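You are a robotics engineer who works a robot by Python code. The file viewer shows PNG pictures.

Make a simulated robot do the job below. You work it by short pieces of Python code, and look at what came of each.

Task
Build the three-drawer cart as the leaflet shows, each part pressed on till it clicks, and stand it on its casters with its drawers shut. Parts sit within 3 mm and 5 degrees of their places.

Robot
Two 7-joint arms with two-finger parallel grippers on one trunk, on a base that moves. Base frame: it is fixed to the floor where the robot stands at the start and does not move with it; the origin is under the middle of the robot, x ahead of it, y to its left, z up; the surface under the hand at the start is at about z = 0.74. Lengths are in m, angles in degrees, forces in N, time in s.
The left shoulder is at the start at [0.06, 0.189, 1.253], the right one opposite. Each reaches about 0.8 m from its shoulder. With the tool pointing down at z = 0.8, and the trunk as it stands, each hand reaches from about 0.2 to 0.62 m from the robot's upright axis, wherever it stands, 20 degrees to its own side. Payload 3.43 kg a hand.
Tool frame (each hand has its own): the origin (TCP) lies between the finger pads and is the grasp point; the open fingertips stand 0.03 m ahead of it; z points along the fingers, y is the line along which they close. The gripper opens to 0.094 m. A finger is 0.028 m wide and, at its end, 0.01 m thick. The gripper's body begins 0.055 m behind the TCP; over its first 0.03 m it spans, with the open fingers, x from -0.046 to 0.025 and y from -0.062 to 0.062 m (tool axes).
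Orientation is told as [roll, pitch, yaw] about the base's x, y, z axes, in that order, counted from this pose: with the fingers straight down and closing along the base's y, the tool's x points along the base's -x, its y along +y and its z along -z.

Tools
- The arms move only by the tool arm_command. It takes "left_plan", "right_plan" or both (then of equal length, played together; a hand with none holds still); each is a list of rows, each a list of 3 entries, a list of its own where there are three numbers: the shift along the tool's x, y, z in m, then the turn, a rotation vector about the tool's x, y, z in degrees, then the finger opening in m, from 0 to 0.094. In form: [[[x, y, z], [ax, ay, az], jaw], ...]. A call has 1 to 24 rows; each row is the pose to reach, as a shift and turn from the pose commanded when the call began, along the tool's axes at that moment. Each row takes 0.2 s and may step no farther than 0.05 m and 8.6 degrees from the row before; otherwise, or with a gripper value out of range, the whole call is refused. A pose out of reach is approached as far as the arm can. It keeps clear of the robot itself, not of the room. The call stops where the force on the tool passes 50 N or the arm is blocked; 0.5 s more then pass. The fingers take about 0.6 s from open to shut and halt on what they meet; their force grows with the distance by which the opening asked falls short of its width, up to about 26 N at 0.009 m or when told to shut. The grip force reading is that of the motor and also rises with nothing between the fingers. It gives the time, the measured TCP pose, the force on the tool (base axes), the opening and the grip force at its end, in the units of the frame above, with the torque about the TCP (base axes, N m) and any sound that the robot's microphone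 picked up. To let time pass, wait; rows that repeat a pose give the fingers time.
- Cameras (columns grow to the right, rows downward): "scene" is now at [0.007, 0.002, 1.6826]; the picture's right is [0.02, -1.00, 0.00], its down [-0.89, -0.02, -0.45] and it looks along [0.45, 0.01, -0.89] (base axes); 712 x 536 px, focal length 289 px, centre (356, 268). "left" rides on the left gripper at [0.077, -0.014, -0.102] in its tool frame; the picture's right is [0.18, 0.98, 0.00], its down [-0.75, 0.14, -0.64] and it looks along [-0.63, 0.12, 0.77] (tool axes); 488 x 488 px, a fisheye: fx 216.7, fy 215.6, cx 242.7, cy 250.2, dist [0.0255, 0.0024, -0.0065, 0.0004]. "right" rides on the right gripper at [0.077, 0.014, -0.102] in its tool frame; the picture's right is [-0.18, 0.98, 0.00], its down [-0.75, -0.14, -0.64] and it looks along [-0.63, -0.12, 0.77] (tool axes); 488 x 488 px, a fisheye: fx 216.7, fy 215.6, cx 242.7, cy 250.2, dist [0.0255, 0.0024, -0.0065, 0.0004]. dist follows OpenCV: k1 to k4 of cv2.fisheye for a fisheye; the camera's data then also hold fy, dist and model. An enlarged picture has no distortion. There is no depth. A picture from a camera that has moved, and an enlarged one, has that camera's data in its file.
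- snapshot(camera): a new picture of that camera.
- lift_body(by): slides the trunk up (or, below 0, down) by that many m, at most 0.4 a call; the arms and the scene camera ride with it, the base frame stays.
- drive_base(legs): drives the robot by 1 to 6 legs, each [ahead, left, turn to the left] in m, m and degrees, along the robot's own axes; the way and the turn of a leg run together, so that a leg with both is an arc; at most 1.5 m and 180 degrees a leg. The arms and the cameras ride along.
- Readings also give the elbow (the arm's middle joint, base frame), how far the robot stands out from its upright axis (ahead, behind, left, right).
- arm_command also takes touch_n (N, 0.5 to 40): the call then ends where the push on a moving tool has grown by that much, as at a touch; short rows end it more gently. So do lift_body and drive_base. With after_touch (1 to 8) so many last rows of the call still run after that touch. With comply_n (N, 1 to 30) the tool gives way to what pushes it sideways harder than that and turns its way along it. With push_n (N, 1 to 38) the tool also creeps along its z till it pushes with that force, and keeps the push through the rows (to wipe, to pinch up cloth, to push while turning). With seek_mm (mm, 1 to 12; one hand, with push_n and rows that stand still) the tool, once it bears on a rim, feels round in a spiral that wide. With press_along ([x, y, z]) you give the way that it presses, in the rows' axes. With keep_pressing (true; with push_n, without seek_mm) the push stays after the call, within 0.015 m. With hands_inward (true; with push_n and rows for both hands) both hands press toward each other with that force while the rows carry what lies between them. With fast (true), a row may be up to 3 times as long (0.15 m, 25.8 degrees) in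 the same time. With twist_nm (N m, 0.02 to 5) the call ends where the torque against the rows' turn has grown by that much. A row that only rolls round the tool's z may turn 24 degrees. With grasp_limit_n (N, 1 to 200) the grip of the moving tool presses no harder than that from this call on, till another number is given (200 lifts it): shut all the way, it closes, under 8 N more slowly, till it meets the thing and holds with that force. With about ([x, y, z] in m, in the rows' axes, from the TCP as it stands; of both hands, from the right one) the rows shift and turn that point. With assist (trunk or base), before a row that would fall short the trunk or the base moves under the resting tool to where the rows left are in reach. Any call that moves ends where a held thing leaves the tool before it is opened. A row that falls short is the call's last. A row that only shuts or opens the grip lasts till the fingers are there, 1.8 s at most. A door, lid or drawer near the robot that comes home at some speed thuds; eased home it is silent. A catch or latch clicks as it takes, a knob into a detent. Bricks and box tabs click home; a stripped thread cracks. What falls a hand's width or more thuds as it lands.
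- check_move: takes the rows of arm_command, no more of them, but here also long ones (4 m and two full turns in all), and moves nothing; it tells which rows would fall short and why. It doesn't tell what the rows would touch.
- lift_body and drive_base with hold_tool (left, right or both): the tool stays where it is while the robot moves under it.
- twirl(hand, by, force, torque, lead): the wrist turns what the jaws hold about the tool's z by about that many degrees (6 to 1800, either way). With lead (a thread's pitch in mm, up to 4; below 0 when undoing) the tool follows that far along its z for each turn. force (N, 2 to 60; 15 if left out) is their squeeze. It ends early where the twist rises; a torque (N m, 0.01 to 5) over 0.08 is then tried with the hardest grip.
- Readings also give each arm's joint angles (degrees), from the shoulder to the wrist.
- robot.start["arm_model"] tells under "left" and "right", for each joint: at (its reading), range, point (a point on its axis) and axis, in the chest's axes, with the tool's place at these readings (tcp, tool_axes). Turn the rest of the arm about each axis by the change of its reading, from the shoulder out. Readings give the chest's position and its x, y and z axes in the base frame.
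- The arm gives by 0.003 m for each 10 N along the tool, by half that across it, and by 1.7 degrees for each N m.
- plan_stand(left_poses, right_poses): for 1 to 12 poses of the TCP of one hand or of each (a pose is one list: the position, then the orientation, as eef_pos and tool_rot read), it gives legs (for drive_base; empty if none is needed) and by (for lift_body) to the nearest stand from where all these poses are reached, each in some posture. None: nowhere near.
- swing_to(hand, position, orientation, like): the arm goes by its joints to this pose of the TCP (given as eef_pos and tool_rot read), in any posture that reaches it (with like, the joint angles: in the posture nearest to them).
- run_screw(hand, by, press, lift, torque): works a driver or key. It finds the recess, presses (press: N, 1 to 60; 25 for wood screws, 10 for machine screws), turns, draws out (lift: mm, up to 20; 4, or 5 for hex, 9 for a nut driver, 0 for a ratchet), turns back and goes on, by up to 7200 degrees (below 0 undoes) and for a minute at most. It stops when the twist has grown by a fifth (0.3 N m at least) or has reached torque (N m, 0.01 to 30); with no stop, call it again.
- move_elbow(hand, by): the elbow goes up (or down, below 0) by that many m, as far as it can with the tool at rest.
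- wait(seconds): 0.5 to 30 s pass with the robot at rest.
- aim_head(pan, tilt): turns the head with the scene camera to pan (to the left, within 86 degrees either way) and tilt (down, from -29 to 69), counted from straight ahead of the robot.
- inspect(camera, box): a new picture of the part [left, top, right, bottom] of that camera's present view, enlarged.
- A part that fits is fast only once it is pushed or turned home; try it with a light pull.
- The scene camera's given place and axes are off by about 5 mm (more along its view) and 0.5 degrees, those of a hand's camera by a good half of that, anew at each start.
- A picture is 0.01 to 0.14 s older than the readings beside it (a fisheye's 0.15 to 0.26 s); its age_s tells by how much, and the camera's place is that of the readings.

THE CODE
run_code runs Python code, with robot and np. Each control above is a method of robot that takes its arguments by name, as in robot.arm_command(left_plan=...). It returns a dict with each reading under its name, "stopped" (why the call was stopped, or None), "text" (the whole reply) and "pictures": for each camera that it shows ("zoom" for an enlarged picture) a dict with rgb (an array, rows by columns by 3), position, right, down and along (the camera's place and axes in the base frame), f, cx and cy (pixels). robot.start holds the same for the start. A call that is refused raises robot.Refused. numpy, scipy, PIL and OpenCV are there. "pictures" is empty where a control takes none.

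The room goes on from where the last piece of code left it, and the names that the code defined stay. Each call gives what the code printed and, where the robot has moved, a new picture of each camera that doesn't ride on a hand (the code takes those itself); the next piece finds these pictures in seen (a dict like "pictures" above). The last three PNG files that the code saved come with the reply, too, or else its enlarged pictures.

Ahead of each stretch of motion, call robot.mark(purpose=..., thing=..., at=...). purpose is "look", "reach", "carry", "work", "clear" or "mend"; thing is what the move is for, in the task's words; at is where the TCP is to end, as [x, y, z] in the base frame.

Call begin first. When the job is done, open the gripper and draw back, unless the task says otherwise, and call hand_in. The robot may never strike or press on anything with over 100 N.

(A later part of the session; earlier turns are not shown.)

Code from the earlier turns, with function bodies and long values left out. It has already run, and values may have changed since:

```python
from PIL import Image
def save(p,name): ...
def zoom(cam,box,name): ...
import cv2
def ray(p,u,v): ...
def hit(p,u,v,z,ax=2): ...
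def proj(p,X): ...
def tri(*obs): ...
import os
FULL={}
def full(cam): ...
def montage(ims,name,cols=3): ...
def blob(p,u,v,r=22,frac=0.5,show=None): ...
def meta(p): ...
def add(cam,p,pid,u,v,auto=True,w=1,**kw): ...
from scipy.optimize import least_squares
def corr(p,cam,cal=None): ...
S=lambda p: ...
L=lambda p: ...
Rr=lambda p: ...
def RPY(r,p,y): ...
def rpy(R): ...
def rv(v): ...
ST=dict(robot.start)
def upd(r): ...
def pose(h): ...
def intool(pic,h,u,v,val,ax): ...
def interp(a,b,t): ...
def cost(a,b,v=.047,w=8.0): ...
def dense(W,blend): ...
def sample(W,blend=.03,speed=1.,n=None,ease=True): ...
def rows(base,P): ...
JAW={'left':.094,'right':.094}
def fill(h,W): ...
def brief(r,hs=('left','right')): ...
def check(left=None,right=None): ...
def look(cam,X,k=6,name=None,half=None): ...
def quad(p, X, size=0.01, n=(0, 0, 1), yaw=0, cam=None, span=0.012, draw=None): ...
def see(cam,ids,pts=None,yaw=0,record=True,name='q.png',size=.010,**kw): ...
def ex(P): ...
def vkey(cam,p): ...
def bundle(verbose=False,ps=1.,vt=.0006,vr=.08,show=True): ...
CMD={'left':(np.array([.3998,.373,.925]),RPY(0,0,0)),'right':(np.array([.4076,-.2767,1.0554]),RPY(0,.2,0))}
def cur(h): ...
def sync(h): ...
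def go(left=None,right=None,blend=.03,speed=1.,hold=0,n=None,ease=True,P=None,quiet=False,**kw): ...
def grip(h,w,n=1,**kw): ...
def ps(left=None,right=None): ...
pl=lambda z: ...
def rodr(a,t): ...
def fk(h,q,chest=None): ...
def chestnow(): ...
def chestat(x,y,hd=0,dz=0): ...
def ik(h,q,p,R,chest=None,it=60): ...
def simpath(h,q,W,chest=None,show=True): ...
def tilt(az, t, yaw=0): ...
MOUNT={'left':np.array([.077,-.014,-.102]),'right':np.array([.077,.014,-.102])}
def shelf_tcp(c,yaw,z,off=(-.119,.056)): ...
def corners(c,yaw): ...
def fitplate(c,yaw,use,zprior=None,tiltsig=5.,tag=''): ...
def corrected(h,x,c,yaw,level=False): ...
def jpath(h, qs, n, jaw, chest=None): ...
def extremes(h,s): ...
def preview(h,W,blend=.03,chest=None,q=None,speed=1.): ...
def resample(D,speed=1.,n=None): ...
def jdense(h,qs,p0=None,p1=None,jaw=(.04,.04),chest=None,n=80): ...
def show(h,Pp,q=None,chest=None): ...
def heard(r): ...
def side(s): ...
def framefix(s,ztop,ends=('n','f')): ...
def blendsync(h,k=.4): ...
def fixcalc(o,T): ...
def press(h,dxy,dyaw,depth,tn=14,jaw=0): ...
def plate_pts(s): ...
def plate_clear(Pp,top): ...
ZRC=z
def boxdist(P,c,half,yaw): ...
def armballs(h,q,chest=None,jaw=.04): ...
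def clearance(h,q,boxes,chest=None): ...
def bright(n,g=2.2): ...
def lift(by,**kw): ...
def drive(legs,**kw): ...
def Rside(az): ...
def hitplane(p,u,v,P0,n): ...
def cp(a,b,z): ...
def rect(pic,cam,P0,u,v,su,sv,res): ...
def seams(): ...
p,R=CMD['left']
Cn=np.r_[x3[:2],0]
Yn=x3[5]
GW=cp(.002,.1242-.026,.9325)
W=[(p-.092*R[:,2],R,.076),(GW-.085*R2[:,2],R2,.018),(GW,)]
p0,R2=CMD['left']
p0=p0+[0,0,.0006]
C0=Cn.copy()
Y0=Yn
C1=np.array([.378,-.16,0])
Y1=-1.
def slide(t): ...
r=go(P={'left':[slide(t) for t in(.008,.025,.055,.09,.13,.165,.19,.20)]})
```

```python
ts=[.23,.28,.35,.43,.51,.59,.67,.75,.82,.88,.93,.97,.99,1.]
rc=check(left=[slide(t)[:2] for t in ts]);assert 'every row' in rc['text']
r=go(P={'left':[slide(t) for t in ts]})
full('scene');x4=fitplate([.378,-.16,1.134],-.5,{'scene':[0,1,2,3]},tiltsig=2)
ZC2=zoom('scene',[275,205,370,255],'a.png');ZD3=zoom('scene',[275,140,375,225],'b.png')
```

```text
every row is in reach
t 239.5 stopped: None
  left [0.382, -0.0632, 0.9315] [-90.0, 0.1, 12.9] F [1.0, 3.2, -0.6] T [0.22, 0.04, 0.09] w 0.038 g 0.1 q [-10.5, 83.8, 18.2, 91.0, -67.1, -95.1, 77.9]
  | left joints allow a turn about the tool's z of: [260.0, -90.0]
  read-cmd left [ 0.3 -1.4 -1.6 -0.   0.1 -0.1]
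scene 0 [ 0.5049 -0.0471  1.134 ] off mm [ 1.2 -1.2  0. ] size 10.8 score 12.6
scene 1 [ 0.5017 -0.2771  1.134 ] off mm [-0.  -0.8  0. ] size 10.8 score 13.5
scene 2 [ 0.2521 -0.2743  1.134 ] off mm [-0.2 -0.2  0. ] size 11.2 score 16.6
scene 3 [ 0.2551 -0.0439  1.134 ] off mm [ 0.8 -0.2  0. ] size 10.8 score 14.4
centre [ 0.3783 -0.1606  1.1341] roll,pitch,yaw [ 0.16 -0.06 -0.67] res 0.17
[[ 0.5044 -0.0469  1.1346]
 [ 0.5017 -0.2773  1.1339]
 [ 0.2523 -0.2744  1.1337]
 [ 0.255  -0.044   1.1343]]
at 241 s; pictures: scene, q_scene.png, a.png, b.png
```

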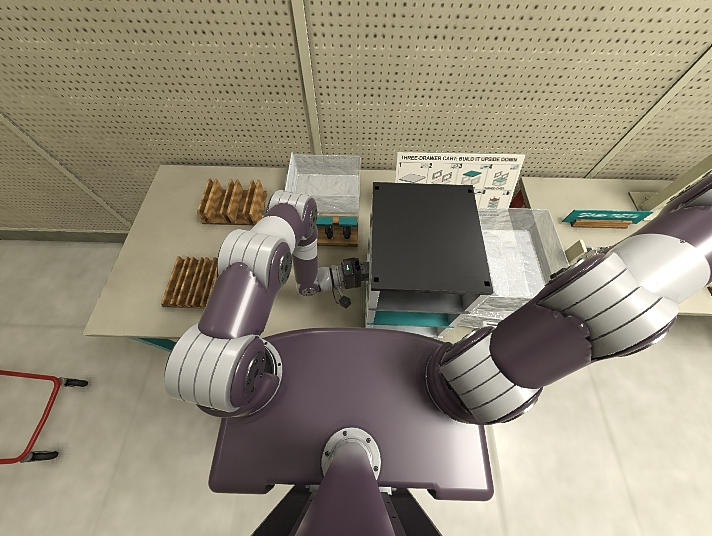

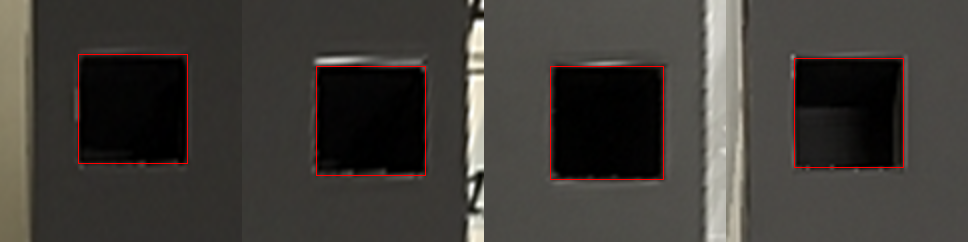

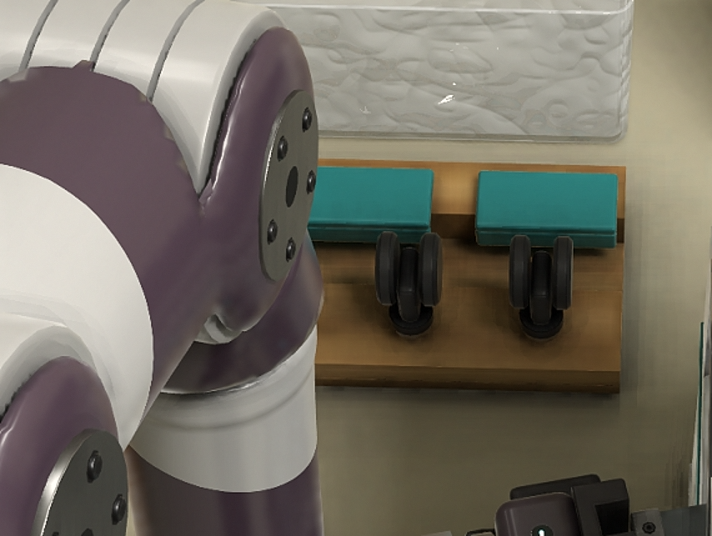

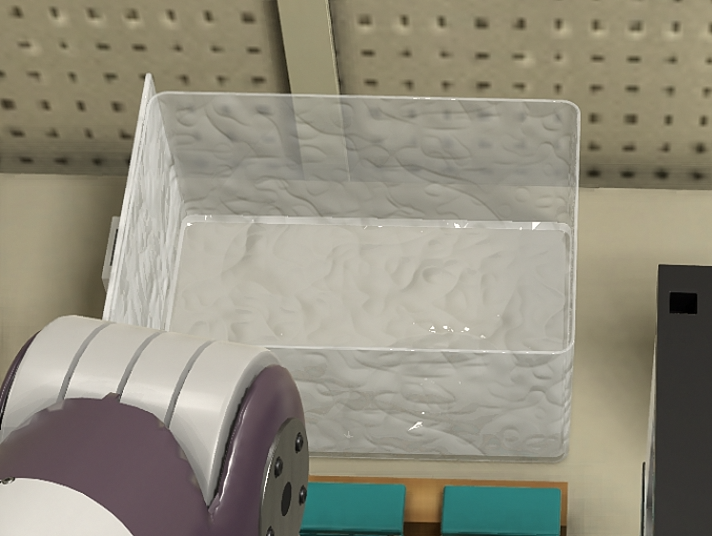

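```python
Cn=np.r_[x4[:2],0];Yn=x4[5];Dn=rv([0,0,Yn]);CART={'cart':([*Cn[:2],.937],[.144,.125,.197],Yn)}
blendsync('left');p,R=CMD['left']
def pitchdown(R,b):
    z=R[:,2];ax=np.cross([0,0,1.],z);ax/=np.linalg.norm(ax);return rv(ax*b)@R
R3=pitchdown(R,25);print(R3[:,2])
TP=cp(0,.115,.7715)-.03*R3[:,2]-.01*R3[:,1];print(TP)
W=[(p-.085*R[:,2],R,.01),(TP+[-.008,.045,.035],R3,0),(TP+[0,0,.014],)]
JAW['left']=.025
Pp=sample(fill('left',W),.015,.8);q=np.array(ST['left_joint angles'])
for s in Pp: q,e=ik('left',q,s[0],s[1]);E=extremes('left',s);print(np.round(s[0],3),np.round(q),'tips in face by %.3f'%(.1242-((E[:4]-Cn)@Dn[:,1]).min()),'tip z %.3f %.3f'%(E[:4,2].min(),E[:4,2].max()),'minz %.3f'%E[:,2].min(),clearance('left',q,CART))
rc=check(left=W)
```

```text
[ 0.2033 -0.8832 -0.4226]
[ 0.3745 -0.0233  0.7932]
[ 0.378 -0.044  0.932] [ -7.  84.  19.  92. -71. -95.  77.] tips in face by 0.045 tip z 0.912 0.953 minz 0.870 cart 0.039(body)
[ 0.37  -0.01   0.932] [  1.  83.  20.  93. -78. -93.  74.] tips in face by 0.011 tip z 0.915 0.950 minz 0.870 cart 0.073(body)
[0.363 0.019 0.925] [  7.  84.  20.  93. -84. -90.  73.] tips in face by -0.018 tip z 0.909 0.938 minz 0.864 cart 0.100(body)
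[0.364 0.021 0.9  ] [  7.  84.  20.  92. -82. -84.  74.] tips in face by -0.018 tip z 0.882 0.909 minz 0.846 cart 0.095(body)
[0.365 0.021 0.876] [  6.  85.  20.  91. -80. -79.  74.] tips in face by -0.018 tip z 0.855 0.879 minz 0.828 cart 0.088(body)
[0.366 0.021 0.851] [  5.  86.  19.  90. -77. -73.  74.] tips in face by -0.019 tip z 0.829 0.850 minz 0.811 cart 0.081(body)
[0.368 0.013 0.825] [  2.  88.  19.  88. -73. -69.  74.] tips in face by -0.012 tip z 0.801 0.820 minz 0.792 cart 0.066(body)
[ 0.372 -0.011  0.813] [ -4.  90.  18.  85. -68. -69.  76.] tips in face by 0.013 tip z 0.789 0.807 minz 0.780 cart 0.042(body)
[ 0.375 -0.023  0.807] [ -6.  92.  17.  84. -66. -70.  78.] tips in face by 0.025 tip z 0.783 0.802 minz 0.774 cart 0.029(body)
every row is in reach
at 243 s; pictures: scene
```

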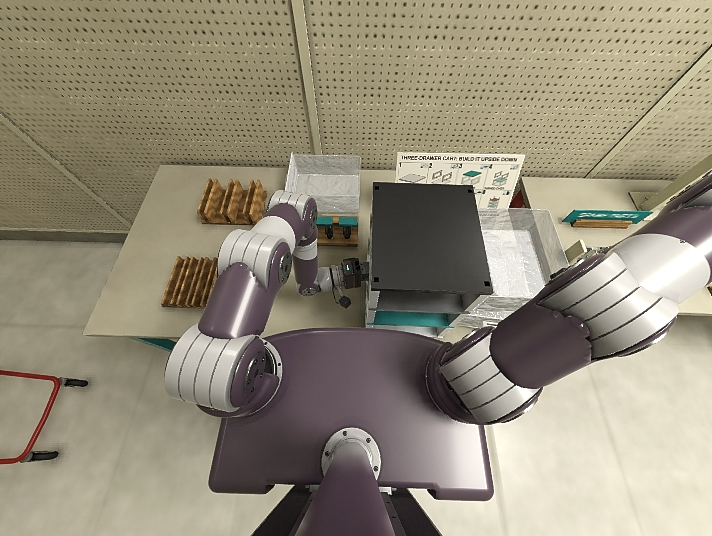

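```python
robot.mark(purpose='clear',thing='cart side',at=W[0][0].tolist())
r=grip('left',.025,quiet=True);print(heard(r),r['left_width'])
robot.mark(purpose='mend',thing='lowest left side frame',at=TP.tolist())
r=go(left=W,blend=.015,speed=.8);assert not r['stopped']
r=go(P={'left':[(TP+[0,0,z],R3,0) for z in(.010,.006,.003,.001,-.001,-.0025,-.004,-.0055,-.007,-.008)]},touch_n=20)
if r['stopped']: CMD['left']=(np.r_[TP[:2],r['left_eef_pos'][2]],R3)
full('left');save(FULL['left'],'a.png')
```

```text
[] 0.0247
t 245.9 stopped: None
  left [0.3735, -0.0255, 0.8073] [-65.1, 0.3, 12.5] F [-0.4, 0.4, -0.5] T [-0.01, -0.03, -0.02] w 0.0 g 18.3 q [-6.4, 91.0, 18.6, 82.6, -66.4, -69.6, 77.9]
  | left joints allow a turn about the tool's z of: [260.0, -90.0]
  read-cmd left [-1.  -2.2  0.1 -0.2  0.2 -0.5]
t 248.3 stopped: stopped in row 10 (left hand): the force on the tool changed by as much as was asked; the commanded pose now lies on the row's line, as far along as the tool got
  left [0.3752, -0.023, 0.7931] [-65.4, 0.0, 12.6] F [-0.1, 1.5, 3.4] T [-0.05, 0.0, -0.02] w 0.0 g 17.4 q [-6.3, 94.2, 17.9, 79.1, -66.7, -69.5, 78.5]
  | left joints allow a turn about the tool's z of: [260.0, -90.0]
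  | heard: snap
  | stopped in row 10 (left hand): the force on the tool changed by as much as was asked; the commanded pose now lies on the row's line, as far along as the tool got
  read-cmd left [0. 0. 0. 0. 0. 0.]
at 248 s; pictures: scene, a.png
```

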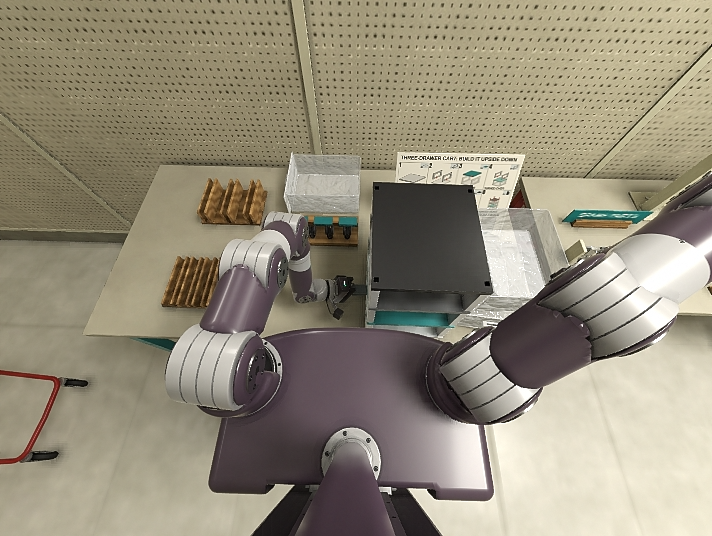

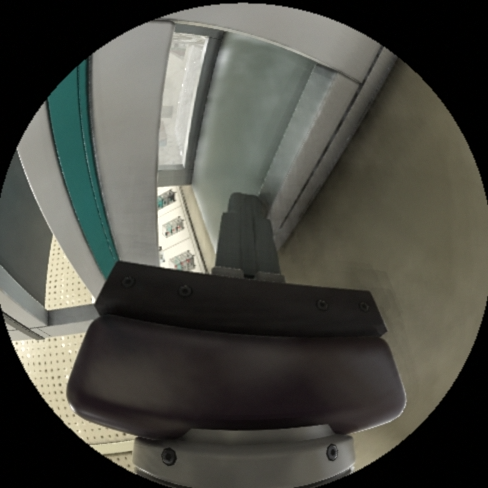

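```python
SOCK=corners([*Cn[:2],1.134],Yn)
CAS=[np.array([.603,y,.80]) for y in(.0375,.102,.166,.231)]
def Rc(t,yaw=0): return rv([0,0,yaw])@RPY(0,-t,0)
def pk(k,t): return [(CAS[k],Rc(t)),(CAS[k]+[0,0,.05],Rc(t))]
def pc(i,t): return [(SOCK[i]+[0,0,.035],Rc(t,Yn)),(SOCK[i]+[0,0,.075],Rc(t,Yn))]
for tn,tf in((10,30),(20,20),(15,35),(25,25)):
    print(tn,tf,end=' ');ps([pk(1,tn)[0],pk(2,tn)[0],pk(0,tf)[0],pk(3,tf)[0]]+pc(2,tn)+pc(3,tn)+pc(0,tf)+pc(1,tf))
for bx,by,dz in((0,-.1,0),(0,-.15,0),(0,-.15,.04),(0,-.12,-.03)):
    ch=chestat(bx,by,0,dz);print('stand',bx,by,dz)
    for name,(P,R) in(('k0',pk(0,30)[0]),('k3',pk(3,30)[0]),('k1',pk(1,15)[0]),('k2',pk(2,15)[0]),('s0',pc(0,30)[1]),('s1',pc(1,30)[1]),('s2',pc(2,15)[1]),('s3',pc(3,15)[1])):
        q,e=ik('left',[-10,45,20,80,0,20,10],P,R,ch,200);print('  ',name,np.round(q),'%.3f'%e,clearance('left',q,CART,ch))
```

```text
10 30 legs: [[0.0, -0.075, 0.0], [0.0, 0.0, -15.0]] by: 0.0
20 20 legs: [[0.0, 0.0, -30.0]] by: 0.0
15 35 legs: [[0.0, 0.0, -30.0]] by: 0.0
25 25 legs: [[0.0, 0.0, -30.0]] by: 0.0
stand 0 -0.1 0
   k0 [ -7.  73.  57.  14. -26.   8.  31.] 0.000 cart 0.013(body)
   k3 [ 18.  78.  50.  11.  37.  15. -52.] 0.000 cart 0.142(mid)
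   k1 [ 1. 86. 13. 47.  1. 19. -3.] 0.000 cart 0.079(elbow)
   k2 [  9.  88.  12.  45.   7.  21. -15.] 0.000 cart 0.122(mid)
   s0 [-22.  10.  20. 100. -25.  25.  42.] 0.000 cart 0.105(cam)
   s1 [-47.  38.   9.  67. -29.  49.  63.] 0.000 cart 0.105(cam)
   s2 [-69.  14.  15.  95. -18.  52.  79.] 0.000 cart 0.123(body)
   s3 [-43. -17.  11. 139. -17.  37.  55.] 0.000 cart 0.123(body)
stand 0 -0.15 0
   k0 [-0. 79. 26. 53.  1. -7. -0.] 0.000 cart 0.013(body)
   k3 [ 24.  84.  39.  15.  40.  18. -59.] 0.000 cart 0.116(mid)
   k1 [  7.  87.  13.  45.   6.  20. -12.] 0.000 cart 0.067(elbow)
   k2 [ 15.  91.  10.  40.   9.  24. -22.] 0.000 cart 0.096(mid)
   s0 [-14.   7.  20. 104. -19.  21.  29.] 0.000 cart 0.105(cam)
   s1 [-43.  29.  14.  77. -30.  42.  62.] 0.000 cart 0.105(cam)
   s2 [-66.   5.  18. 105. -18.  48.  78.] 0.000 cart 0.123(body)
   s3 [-30. -18.   4. 147. -13.  35.  40.] 0.004 cart 0.123(body)
stand 0 -0.15 0.04
   k0 [-0. 89. 22. 45.  1. -5. -0.] 0.000 cart 0.013(body)
   k3 [ 24.  99.  26.  11.  37.  19. -56.] 0.000 cart 0.113(mid)
   k1 [  7.  99.   8.  36.   5.  23. -12.] 0.000 cart 0.064(mid)
   k2 [ 15. 105.   3.  29.   8.  29. -21.] 0.000 cart 0.089(mid)
   s0 [-14.   9.  26. 103. -27.  15.  37.] 0.000 cart 0.105(cam)
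   s1 [-43.  30.  18.  77. -34.  37.  66.] 0.000 cart 0.105(cam)
   s2 [-66.   6.  24. 105. -21.  41.  81.] 0.000 cart 0.123(body)
   s3 [-30. -18.  15. 147. -18.  24.  46.] 0.001 cart 0.123(body)
stand 0 -0.12 -0.03
   k0 [ -4.  70.  32.  54.  19.  -6. -16.] 0.000 cart 0.013(body)
   k3 [ 20.  71.  51.  17.  40.  15. -57.] 0.000 cart 0.132(mid)
   k1 [ 4. 80. 15. 52.  3. 18. -7.] 0.000 cart 0.075(elbow)
   k2 [ 11.  82.  14.  49.   8.  21. -18.] 0.000 cart 0.111(mid)
   s0 [-19.   8.  17. 101. -19.  28.  33.] 0.000 cart 0.105(cam)
   s1 [-46.  34.   8.  70. -27.  50.  59.] 0.000 cart 0.105(cam)
   s2 [-68.  10.  11.  99. -17.  55.  77.] 0.000 cart 0.123(body)
   s3 [-39. -18.   2. 142. -13.  43.  47.] 0.000 cart 0.123(body)
at 248 s; pictures: scene
```

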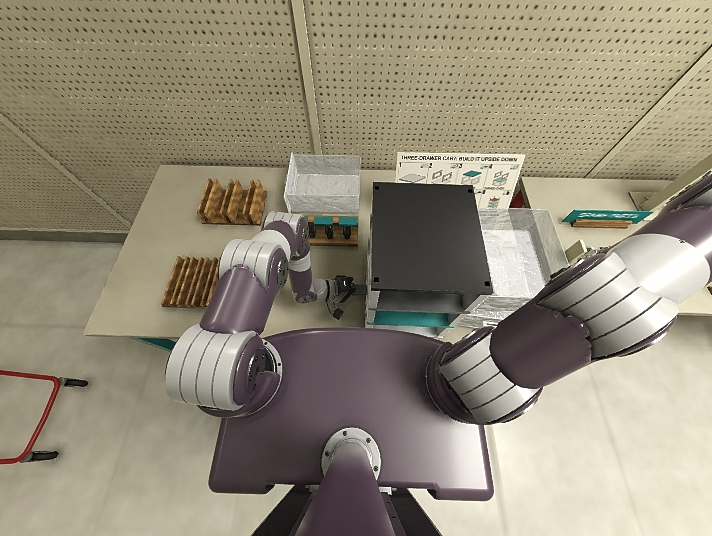

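```python
import itertools
def planar(h,P,R,base,j3=15):
    bx,by,hd,dz=base;sh=np.array([bx,by,1.2535+dz])+rv([0,0,hd])@np.array([.0615,.189*(1 if h=='left' else -1),0]);w=P-.205*R[:,2]-sh
    r=np.hypot(w[0],w[1]);d=np.hypot(r,w[2]);u=np.array([w[0]/r,w[1]/r,0]);a=np.radians(j3)
    l1=np.hypot(.159+.162*np.cos(a),.162*np.sin(a));l2=.273
    if d>l1+l2-.008: return None
    A=np.arccos((l1*l1+d*d-l2*l2)/(2*l1*d));el=np.arctan2(w[2],r)+A;E=l1*(np.cos(el)*u+np.sin(el)*np.array([0,0,1.]));f=(w-E)/l2
    n=np.cross([0,0,1.],u);b=np.cross(n,f);z=R[:,2];j6=np.degrees(np.arccos(np.clip(f@z,-1,1)))
    j2=90-np.degrees(el)-j3/2;j4=np.degrees(np.arccos((d*d-l1*l1-l2*l2)/(2*l1*l2)))-j3/2
    return dict(j6=j6,inpl=np.degrees(np.arctan2(z@b,z@f)),j2=j2,j4=j4,d=d)
def margin(P,R,base):
    s=planar('left',P,R,base)
    if s is None: return -99
    return min(53-s['j6'],s['inpl']-4,s['j2']+16,143-s['j4'],(.585-s['d'])*400)
res=[]
for base in itertools.product((0,.03),(0,-.04,-.08,-.12),(0,-10,-20,-30),(-.03,0,.04,.08,.12)):
    M={(k,i):max((min(margin(*q,base) for q in pk(k,t)+pc(i,t)),t) for t in(0,5,10,15,20,25)) for k in range(4) for i in range(4)}
    best=max((min(M[k,i][0] for k,i in enumerate(pm)),pm) for pm in itertools.permutations(range(4)))
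    res.append((round(best[0],1),base,best[1],[M[k,i][1] for k,i in enumerate(best[1])]))
res.sort(reverse=True)
for x_ in res[:8]: print(x_)
print();[print(x_) for x_ in [x_ for x_ in res if x_[1][2]==0][:6]];print();[print(x_) for x_ in [x_ for x_ in res if x_[1][:2]==(0,0)][:5]]
```

```text
(np.float64(3.7), (0.03, -0.12, -10, 0.04), (3, 2, 0, 1), [0, 15, 10, 20])
(np.float64(3.7), (0, -0.12, -10, 0.04), (3, 2, 0, 1), [5, 15, 15, 25])
(np.float64(3.0), (0, -0.08, -20, 0.08), (3, 2, 0, 1), [5, 10, 10, 20])
(np.float64(2.6), (0.03, -0.12, 0, 0.04), (3, 2, 0, 1), [10, 15, 15, 25])
(np.float64(2.2), (0, -0.12, -20, 0.04), (3, 2, 0, 1), [0, 10, 10, 20])
(np.float64(2.1), (0.03, -0.08, -10, 0.08), (3, 2, 0, 1), [5, 10, 10, 20])
(np.float64(2.1), (0, -0.12, 0, 0.04), (3, 2, 1, 0), [15, 20, 25, 25])
(np.float64(1.6), (0.03, -0.12, 0, 0.08), (3, 2, 1, 0), [10, 15, 20, 25])

(np.float64(2.6), (0.03, -0.12, 0, 0.04), (3, 2, 0, 1), [10, 15, 15, 25])
(np.float64(2.1), (0, -0.12, 0, 0.04), (3, 2, 1, 0), [15, 20, 25, 25])
(np.float64(1.6), (0.03, -0.12, 0, 0.08), (3, 2, 1, 0), [10, 15, 20, 25])
(np.float64(0.0), (0.03, -0.08, 0, 0.08), (3, 2, 0, 1), [15, 15, 15, 25])
(np.float64(-1.4), (0.03, -0.08, 0, 0.04), (3, 2, 0, 1), [15, 20, 15, 25])
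(np.float64(-1.7), (0.03, -0.12, 0, 0), (3, 2, 0, 1), [5, 20, 15, 25])

(np.float64(0.2), (0, 0, -30, 0.12), (3, 2, 1, 0), [5, 10, 15, 10])
(np.float64(-1.7), (0, 0, -20, 0.12), (2, 3, 0, 1), [20, 10, 15, 20])
(np.float64(-4.6), (0, 0, -30, 0.08), (3, 2, 1, 0), [5, 10, 15, 10])
(np.float64(-6.5), (0, 0, -20, 0.08), (3, 2, 1, 0), [15, 15, 20, 10])
(np.float64(-6.5), (0, 0, -30, 0.04), (3, 2, 0, 1), [5, 15, 10, 20])
at 248 s; pictures: none, as the robot has not moved
```

```python
for dz in(0,.04):
    for t in(10,15,20): print(dz,t,[round(float(margin(*q,(0,0,0,dz))),1) for q in pk(0,t)+pc(3,t)],[round(float(margin(*q,(0,0,0,dz))),1) for q in pk(3,t)+pc(0,t)])
T0=15;p,R=CMD['left'];qn=np.array(ST['left_joint angles'])
pu=p+[-.008,.075,.04];q1,e=ik('left',qn,pu,R)
GC=CAS[0]+[0,0,.006];PC=GC+[-.012,0,.07];qb,e=ik('left',[-17,75,15,55,-10,22,25],PC,Rc(T0));print(np.round(q1),np.round(qb),e)
D=dense([(p,R,0),(p+[0,.008,.012],R,0),(pu,R,0)],.008)+jdense('left',[q1,[0,72,24,80,-32,-38,35],[-9,66,22,70,-2,-8,10],qb],(pu,R),(PC,Rc(T0)),(0,.05))[1:]
PL=resample(D);print(len(PL));q=qn
for s in PL: q,e=ik('left',q,s[0],s[1]);E=extremes('left',s);print(np.round(s[0],3),np.round(q),'minz %.3f'%E[:,2].min(),'tips %.3f'%boxdist(E[:4],*[np.array(k) for k in CART['cart']]).min(),clearance('left',q,CART))
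rc=check(left=[s[:2] for s in PL]+[(GC,)])
```

```text
0 10 [-99.0, 7.9, 12.0, 3.0] [7.4, 15.5, -4.3, -10.9]
0 15 [5.3, 13.5, 14.6, 5.7] [12.9, 20.1, 2.6, -4.0]
0 20 [10.1, 17.3, 16.3, 7.7] [11.2, 10.7, 9.1, 2.6]
0.04 10 [-99.0, 1.7, 20.9, 12.0] [-99.0, 9.1, 1.8, -4.3]
0.04 15 [-99.0, 7.1, 23.0, 14.6] [5.0, 14.7, 8.7, 2.6]
0.04 20 [2.2, 12.0, 19.1, 16.3] [9.7, 11.0, 15.2, 9.1]
[ 10.  86.  20.  88. -81. -67.  75.] [-17.  74.  15.  55. -11.  23.  27.] 1.2964914817813499e-05
15
[ 0.373 -0.006  0.809] [ -2.  91.  19.  83. -70. -69.  77.] minz 0.776 tips -0.008 cart 0.047(body)
[0.368 0.035 0.826] [  6.  87.  20.  87. -77. -67.  75.] minz 0.793 tips 0.033 cart 0.088(body)
[0.381 0.056 0.83 ] [  9.  85.  20.  88. -77. -65.  72.] minz 0.799 tips 0.053 cart 0.103(body)
[0.406 0.064 0.826] [  8.  83.  20.  88. -70. -62.  66.] minz 0.796 tips 0.062 cart 0.103(body)
[0.431 0.074 0.823] [  7.  82.  20.  87. -64. -59.  61.] minz 0.789 tips 0.072 cart 0.103(body)
[0.456 0.084 0.822] [  6.  80.  20.  87. -57. -55.  55.] minz 0.785 tips 0.083 cart 0.105(body)
[0.48  0.095 0.822] [  4.  78.  20.  86. -50. -51.  50.] minz 0.783 tips 0.096 cart 0.107(body)
[0.504 0.107 0.825] [  3.  76.  20.  85. -43. -47.  44.] minz 0.784 tips 0.109 cart 0.110(body)
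[0.528 0.117 0.831] [  1.  75.  20.  84. -34. -41.  37.] minz 0.789 tips 0.122 cart 0.113(body)
[0.552 0.126 0.84 ] [ -2.  73.  19.  82. -25. -34.  29.] minz 0.799 tips 0.137 cart 0.114(body)
[0.578 0.13  0.857] [ -4.  71.  17.  80. -12. -25.  18.] minz 0.817 tips 0.150 cart 0.111(body)
[0.593 0.103 0.876] [ -9.  70.  14.  76.  -2. -10.  10.] minz 0.837 tips 0.132 cart 0.085(body)
[0.594 0.066 0.879] [-13.  72.   9.  71.  -4.   4.  14.] minz 0.839 tips 0.098 cart 0.051(body)
[0.592 0.044 0.877] [-16.  76.   7.  65.  -9.  16.  23.] minz 0.839 tips 0.079 cart 0.026(body)
[0.591 0.038 0.876] [-17.  78.   5.  62. -12.  21.  28.] minz 0.839 tips 0.074 cart 0.018(body)
every row is in reach
at 248 s; pictures: scene
```

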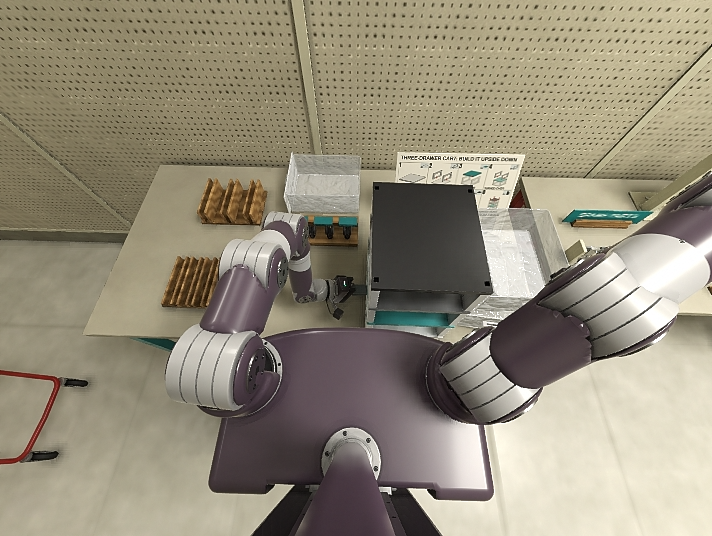

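```python
T0=17;PC=GC+[-.012,0,.07];qb,e=ik('left',[-17,75,15,55,-10,22,25],PC,Rc(T0))
J=jdense('left',[q1,[0,72,24,80,-32,-38,35],[-9,66,22,70,-2,-8,10],qb],(pu,R),(PC,Rc(T0)),(0,.05))
J=[(s[0]+[0,0,.05*np.sin(np.pi*i/(len(J)-1))],s[1],s[2]) for i,s in enumerate(J)]
PL=resample(dense([(p,R,0),(p+[0,.008,.012],R,0),(pu,R,0)],.008)+J[1:])
print([round(extremes('left',s)[:,2].min(),3) for s in PL])
rc=check(left=[s[:2] for s in PL]+[(GC,)]);assert 'every row' in rc['text']
robot.mark(purpose='reach',thing='first caster',at=GC.tolist())
r=go(P={'left':PL},hold=2);blendsync('left');print(clearance('left',ST['left_joint angles'],CART))
full('left');full('scene');save(FULL['left'],'a.png');zc1=look('left',CAS[0]+[0,0,-.012],half=32,name='b.png');bright('b.png',1.8)
zc2=look('left',CAS[1]+[0,0,-.012],half=32,name='c.png');bright('c.png',1.8)
```

```text
[np.float64(0.776), np.float64(0.793), np.float64(0.804), np.float64(0.809), np.float64(0.81), np.float64(0.814), np.float64(0.819), np.float64(0.826), np.float64(0.836), np.float64(0.847), np.float64(0.862), np.float64(0.873), np.float64(0.861), np.float64(0.845), np.float64(0.838)]
every row is in reach
t 253.0 stopped: None
  left [0.589, 0.0347, 0.875] [0.1, -17.1, -0.2] F [-0.3, 0.4, -0.8] T [-0.03, 0.01, -0.01] w 0.0504 g 0.0 q [-18.2, 64.4, 37.0, 38.5, -12.8, 24.4, 28.8]
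  | left_mean force: [0.22, -0.09, -0.17]
  | right_mean force: [0.03, -0.08, -2.31]
  | left joints allow a turn about the tool's z of: [200.0, -150.0]
  read-cmd left [-2.  -2.8 -1.   0.1 -0.1 -0.2]
cart 0.012(body)
at 253 s; pictures: scene, a.png, b.png, c.png
```

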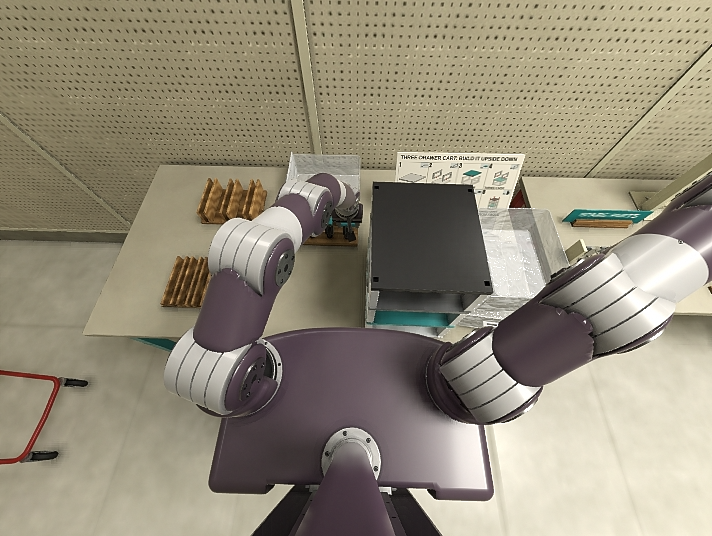

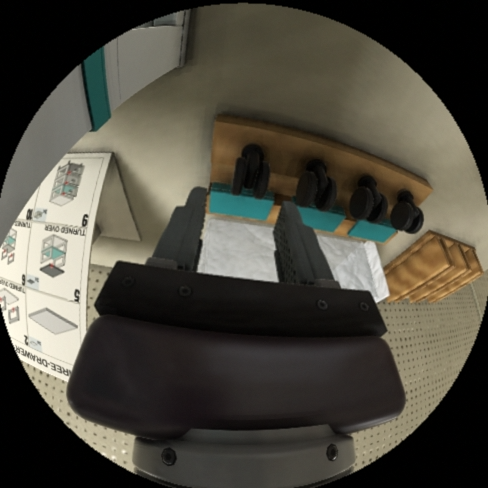

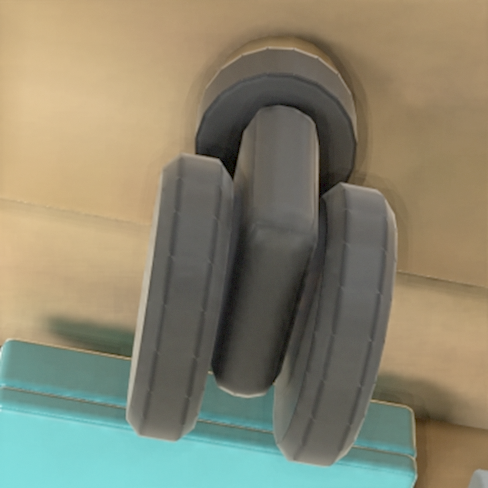

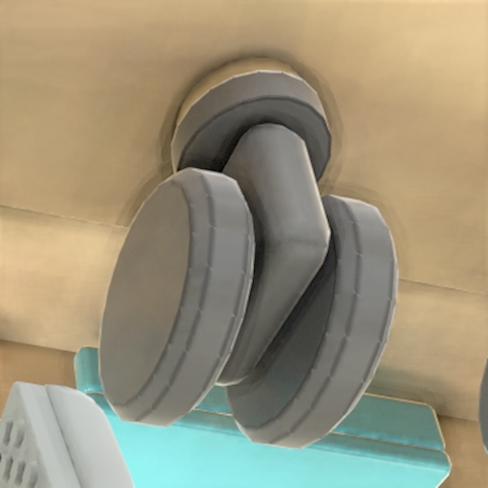

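```python
def circfit(obs,c0,n,r0,fix=None):
    # obs: (picture, [(u,v)...], shift of the centre); circle with normal n
    n=np.array(n,float)
    def f(x):
        out=[]
        for q,uv,sh in obs:
            for u,v in uv: out.append((np.linalg.norm(hitplane(q,u,v,x[:3]+sh,n)-x[:3]-sh)-x[3])*1000)
        if fix: out+=fix(x)
        return out
    s=least_squares(f,np.r_[c0,r0],x_scale=1e-3);print(s.x,'res',np.round(np.abs(s.fun).max(),2));return s.x
dy=np.array([0,.0647,0]);o=np.zeros(3)
fl=circfit([(L(zc1),[(270,72),(197,140),(357,155),(213,101),(238,80),(305,80),(335,102),(351,128)],o),(L(zc2),[(255,96),(176,165),(331,150),(190,132),(220,108),(295,101),(322,121)],dy)],[.59,.038,.772],[0,0,1],.011)
wh=circfit([(L(zc2),[(175,178),(190,225),(183,280),(165,340),(140,390),(115,405),(101,360),(103,310),(120,255),(148,205)],dy)],[.603,.022,.80],[0,1,0],.016,fix=lambda x:[(x[1]-(fl[1]-.0155))*1e4])
q=L(zc1);print([hit(q,*s,.812) for s in[(147,290),(386,310),(226,295),(311,305)]])
def draw(pic,cam,name,circles):
    q=corr(pic,cam);im=((np.asarray(pic['rgb'])/255.)**(1/1.8)*255).astype(np.uint8).copy()
    for c,n,r in circles:
        n=np.array(n,float);u=np.cross(n,[.3,.5,.8]);u/=np.linalg.norm(u);v=np.cross(n,u)
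        cv2.polylines(im,[np.array([proj(q,c+r*(np.cos(t)*u+np.sin(t)*v)) for t in np.linspace(0,6.3,40)]).astype(np.int32)],True,(255,0,0),1)
    if name: Image.fromarray(im).save(name)
    return im
cs=[(fl[:3],[0,0,1],fl[3]),(wh[:3],[0,1,0],wh[3]),(wh[:3]+[0,.031,0],[0,1,0],wh[3])]
cs2=cs+[(c+k*dy,n,r) for c,n,r in cs for k in(1,2,3)]
montage([draw(zc1,'left',None,cs2),draw(ZRC,'right',None,cs2),draw(ZC2,'scene',None,cs2)],'a.png')
```

```text
[0.596  0.0403 0.7732 0.0109] res 0.37
[0.6055 0.0248 0.7955 0.0151] res 1.04
[array([0.5918, 0.025 , 0.812 ]), array([0.5887, 0.053 , 0.812 ]), array([0.5906, 0.0342, 0.812 ]), array([0.5899, 0.0442, 0.812 ])]
at 253 s; pictures: none, as the robot has not moved
```

View /workdir/runs/start0/a.png

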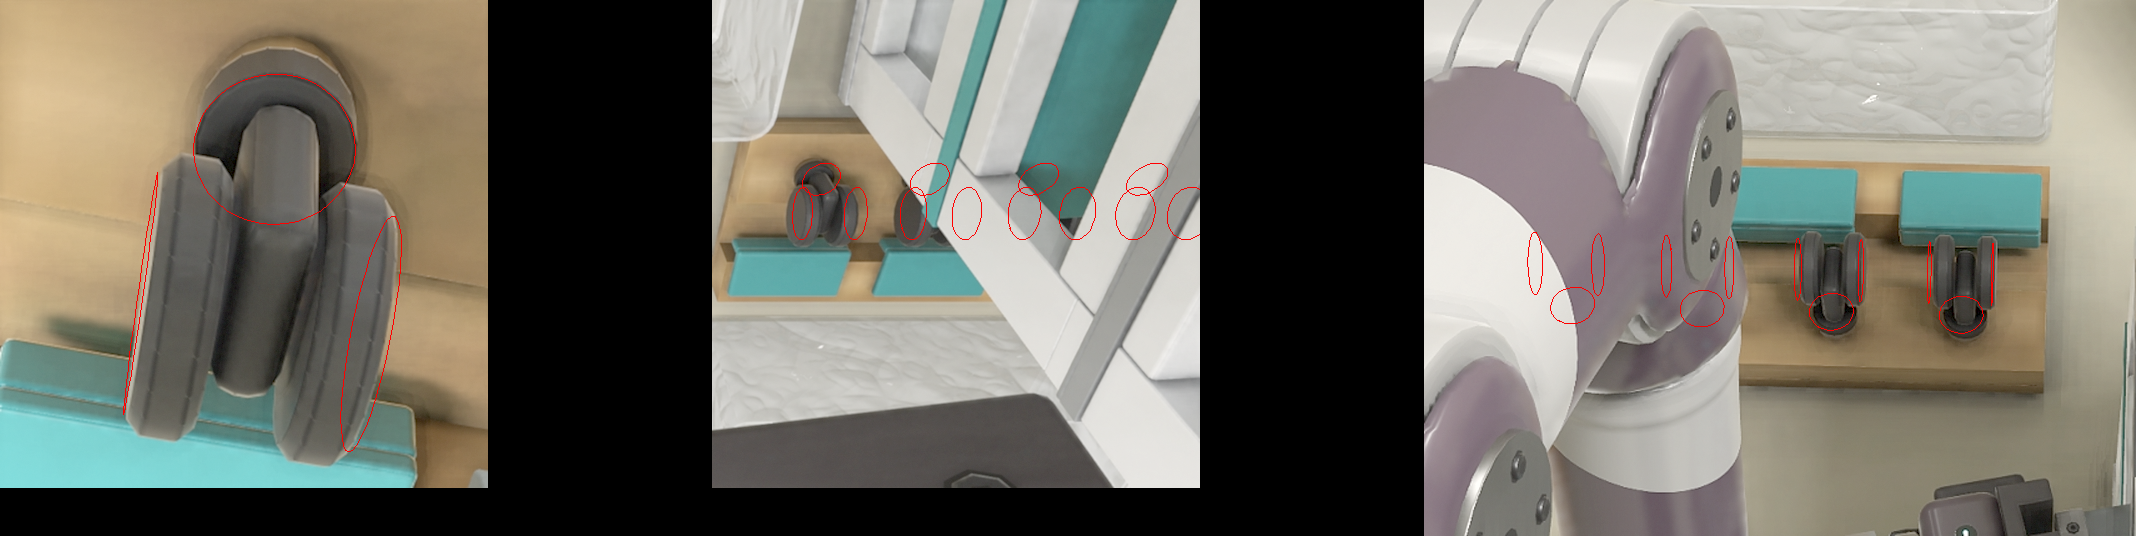

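```python
def tcpcam(h): return FULL[h]['position']-pose(h)[1]@MOUNT[h]
tc=(tcpcam('left')+pose('left')[0])/2;print(tcpcam('left'),pose('left')[0],CMD['left'][0])
GC=CMD['left'][0]+np.array([.6045,.0398,.8045])-tc;print(GC)
r=go(left=[(GC+[-.002,0,.035],Rc(T0)),(GC,)],blend=.01,speed=.6);assert not r['stopped'] and r['left_force'][2]<4
r=grip('left',0,grasp_limit_n=200);GZ=r['left_eef_pos'][2];GP=np.array(r['left_eef_pos'])
robot.mark(purpose='carry',thing='first caster',at=(SOCK[3]+[.009,0,.036]).tolist())
r=go(left=[(GC+[0,0,.035],)],speed=.35,hold=1)
full('left');save(FULL['left'],'a.png');zc1=look('left',fl[:3]+[0,0,.035],half=36,name='b.png');bright('b.png',1.8)
```

```text
[0.5895 0.0331 0.8743] [0.589  0.0347 0.875 ] [0.5902 0.0364 0.8756]
[0.6054 0.0423 0.8055]
t 254.3 stopped: None
  left [0.6064, 0.0385, 0.8044] [0.3, -16.9, -0.2] F [0.1, 0.1, 1.1] T [0.0, 0.02, -0.01] w 0.0504 g 0.0 q [-17.0, 87.0, 23.6, 25.5, -10.5, 27.9, 25.4]
  | left joints allow a turn about the tool's z of: [200.0, -150.0]
  read-cmd left [ 1.  -3.8 -1.1  0.3  0.1 -0.1]
t 255.2 stopped: None
  left [0.6067, 0.0392, 0.8046] [0.4, -16.8, -0.2] F [0.2, 0.0, 0.8] T [0.02, 0.02, -0.03] w 0.0318 g 26.2 q [-17.0, 87.7, 22.8, 25.2, -10.5, 28.5, 25.3]
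  | left_mean force: [-0.2, -0.22, 0.4]
  | right_mean force: [0.05, -0.16, -2.45]
  | left joints allow a turn about the tool's z of: [200.0, -150.0]
  read-cmd left [ 1.3 -3.1 -0.9  0.4  0.2 -0.1]
t 256.4 stopped: None
  left [0.6049, 0.0383, 0.8408] [0.4, -16.8, -0.2] F [0.4, -1.3, 0.4] T [0.02, 0.02, 0.0] w 0.0318 g 25.7 q [-17.0, 76.7, 29.3, 31.4, -11.1, 26.9, 26.0]
  | left joints allow a turn about the tool's z of: [200.0, -150.0]
  read-cmd left [-0.5 -4.   0.3  0.4  0.2 -0.1]
at 256 s; pictures: scene, a.png, b.png
```

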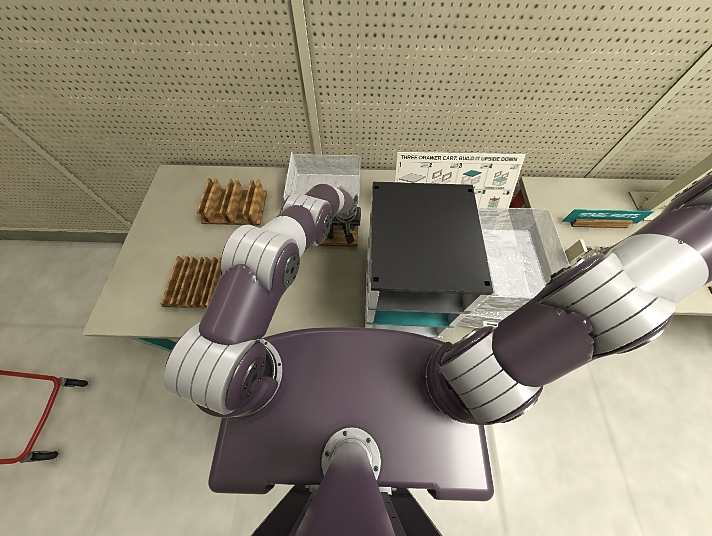

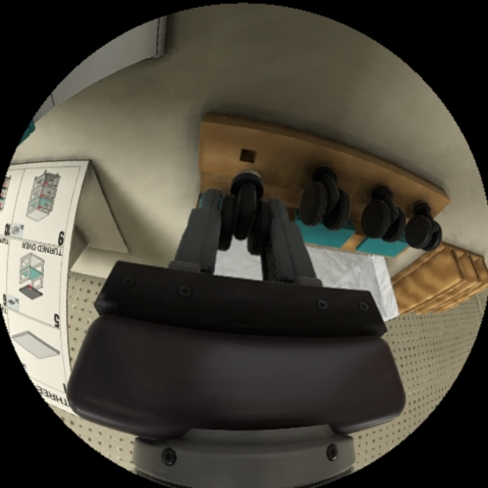

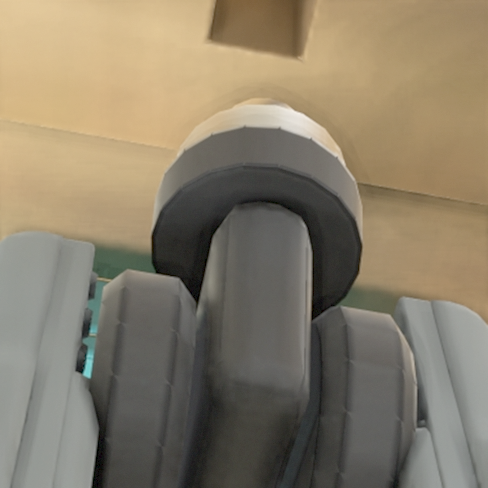

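```python
def camframe(h):
    q=corr(FULL[h],h);return q['position'],np.array([q['right'],q['down'],q['along']]).T
FR=.0109
f1=circfit([(L(zc1),[(250,164),(152,255),(361,262),(163,210),(185,183),(215,168),(285,169),(318,186),(345,212),(345,298)],np.zeros(3))],[.595,.039,.81],[0,0,1],FR,fix=lambda x:[(x[3]-FR)*1e5])
for zr_ in(.762,.764,.766):
    zs_=look('left',[.596,.040,zr_],half=20);print(zr_,quad(zs_,[.596,.040,zr_],cam='left')[1:3])
print('tcp',tcpcam('left'),pose('left')[0])
q=L(zc1);print('flange bottom',hitplane(q,250,127,f1[:3]-[FR,0,0],np.array([1.,0,0])),'collar bottom',hitplane(q,255,104,f1[:3]-[FR*.92,0,0],np.array([1.,0,0])))
hov=SOCK[3]+[.0107,0,.0405+.022];Rk=Rc(T0,Yn)
W=[([.585,.075,.93],),([.45,.085,1.16],),([.31,.02,1.225],Rk),(hov+[0,0,.02],),(hov,)]
Pp=sample(fill('left',W),.04);q=np.array(ST['left_joint angles'])
for s in Pp: q,e=ik('left',q,s[0],s[1]);print(np.round(s[0],3),np.round(q),'peg %.3f'%boxdist(s[0]+[-.01,0,-.051],*[np.array(k) for k in CART['cart']])[0],clearance('left',q,CART))
rc=check(left=[s[:2] for s in Pp]+[(hov-[0,0,.03],)])
```

```text
[0.5944 0.0414 0.8093 0.0109] res 0.38
0.762 (array([0.596 , 0.0408, 0.762 ]), np.float64(0.01120000000000003))
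0.764 (array([0.595 , 0.0406, 0.764 ]), np.float64(0.01120000000000003))
0.766 (array([0.5938, 0.0406, 0.766 ]), np.float64(0.01120000000000003))
tcp [0.6051 0.0406 0.8388] [0.6049 0.0383 0.8408]
flange bottom [0.5835 0.0386 0.8039] collar bottom [0.5843 0.0391 0.7989]
[0.6   0.051 0.863] [-16.  69.  34.  36. -11.  25.  25.] peg 0.110 cart 0.032(body)
[0.591 0.065 0.904] [-15.  57.  40.  44. -10.  23.  24.] peg 0.117 cart 0.042(body)
[0.575 0.075 0.945] [-14.  45.  44.  52. -10.  22.  23.] peg 0.119 cart 0.050(body)
[0.553 0.077 0.984] [-14.  34.  48.  60. -11.  22.  24.] peg 0.116 cart 0.052(body)
[0.531 0.079 1.023] [-15.  24.  50.  67. -11.  23.  24.] peg 0.116 cart 0.054(body)
[0.508 0.081 1.061] [-15.  15.  51.  74. -11.  24.  24.] peg 0.118 cart 0.055(body)
[0.485 0.082 1.1  ] [-16.   6.  51.  80. -10.  27.  24.] peg 0.119 cart 0.058(body)
[0.462 0.083 1.138] [-17.  -2.  49.  86.  -9.  31.  24.] peg 0.120 cart 0.076(body)
[0.43  0.075 1.168] [-20.  -9.  47.  92. -10.  34.  27.] peg 0.111 cart 0.093(body)
[0.393 0.058 1.187] [-25. -14.  44. 100. -12.  35.  34.] peg 0.094 cart 0.103(body)
[0.355 0.041 1.204] [-32. -17.  37. 108. -14.  37.  42.] peg 0.079 cart 0.116(body)
[0.319 0.02  1.219] [-40. -18.  31. 114. -16.  40.  51.] peg 0.065 cart 0.130(body)
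[ 0.288 -0.012  1.221] [-50. -18.  31. 114. -19.  43.  62.] peg 0.042 cart 0.132(body)
[ 0.268 -0.04   1.213] [-57. -17.  35. 110. -20.  44.  70.] peg 0.028 cart 0.124(body)
[ 0.266 -0.044  1.196] [-58. -17.  38. 110. -21.  42.  72.] peg 0.011 cart 0.108(body)
every row is in reach
at 256 s; pictures: scene, 616_zoom.png, 617_zoom.png, 618_zoom.png
```

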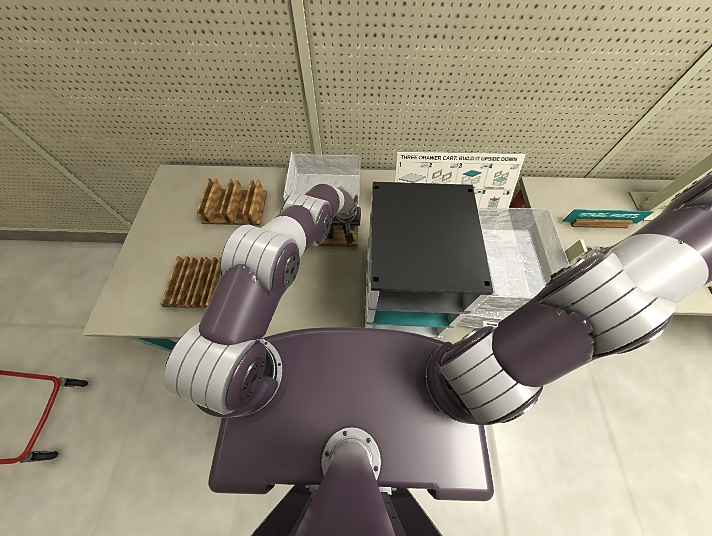

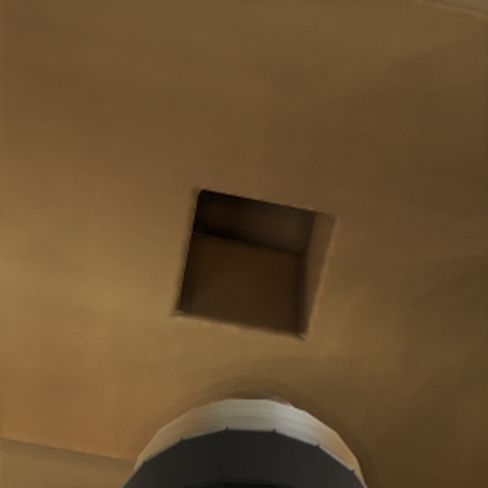

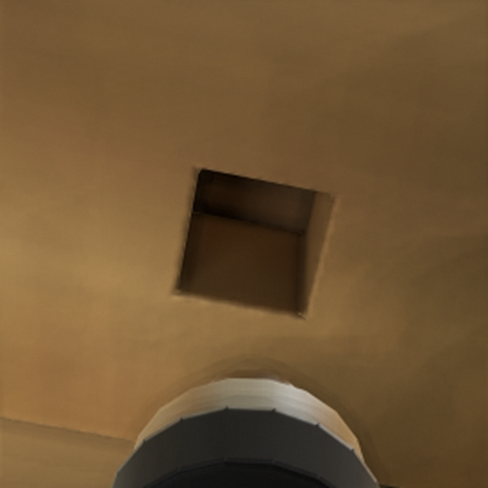

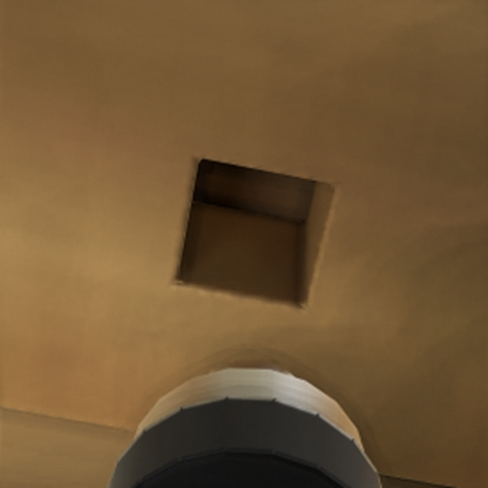

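```python
o_,Rc_=camframe('left');SEAT=Rc_.T@(f1[:3]-[0,0,.0104]-o_)
OFF=np.array([.0106,-.001,.041]);hov=SOCK[3]+OFF+[0,0,.031]
W=[([.585,.075,.93],),([.45,.085,1.16],),([.31,.02,1.23],Rk),(hov+[0,0,.02],),(hov,)]
r=go(left=W,blend=.04,hold=2);assert not r['stopped']
def casterfix(i):
    full('left');full('scene');o_,Rc_=camframe('left');s=o_+Rc_@SEAT
    z=look('left',SOCK[i],half=26);dr=[];uv,Y,sz,sc=quad(z,SOCK[i],cam='left',yaw=Yn,draw=dr,span=.014)
    im=((np.asarray(z['rgb'])/255.)**(1/1.8)*255).astype(np.uint8);q=L(z)
    cv2.polylines(im,[np.array([proj(q,Y+Dn@np.array([a,b,0])*.0054) for a,b in((1,1),(1,-1),(-1,-1),(-1,1))]).astype(np.int32)],True,(255,0,0),1)
    z2=look('left',s+[0,0,.0104],half=36);im2=draw(z2,'left',None,[(s+[0,0,.0104],[0,0,1],FR)])
    z3=look('scene',(SOCK[i]+s)/2,half=22);im3=draw(z3,'scene',None,[(s+[0,0,.0104],[0,0,1],FR),(SOCK[i],[0,0,1],.0054)])
    montage([im,im2,im3],'a.png');print('socket',Y,'size',sz,'seat',s,'to go',np.round((Y-s)*1000,1));return Y-s,z2,z3
d,z2,z3=casterfix(3)
```

```text
t 259.8 stopped: None
  left [0.2662, -0.0463, 1.205] [0.3, -16.9, -0.8] F [-0.2, -0.2, 0.1] T [-0.03, 0.01, -0.01] w 0.0318 g 25.7 q [-58.1, -15.1, 34.2, 110.7, -21.3, 43.0, 72.1]
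  | left_mean force: [0.38, -0.32, -0.79]
  | right_mean force: [-0.24, 0.02, -2.23]
  | left joints allow a turn about the tool's z of: [240.0, -100.0]
  read-cmd left [ 0.6 -1.3 -1.   0.3  0.1 -0. ]
socket [ 0.2529 -0.0423  1.134 ] size 0.011200000000000015 seat [ 0.2539 -0.0452  1.1654] to go [ -1.    2.9 -31.4]
at 260 s; pictures: scene
```

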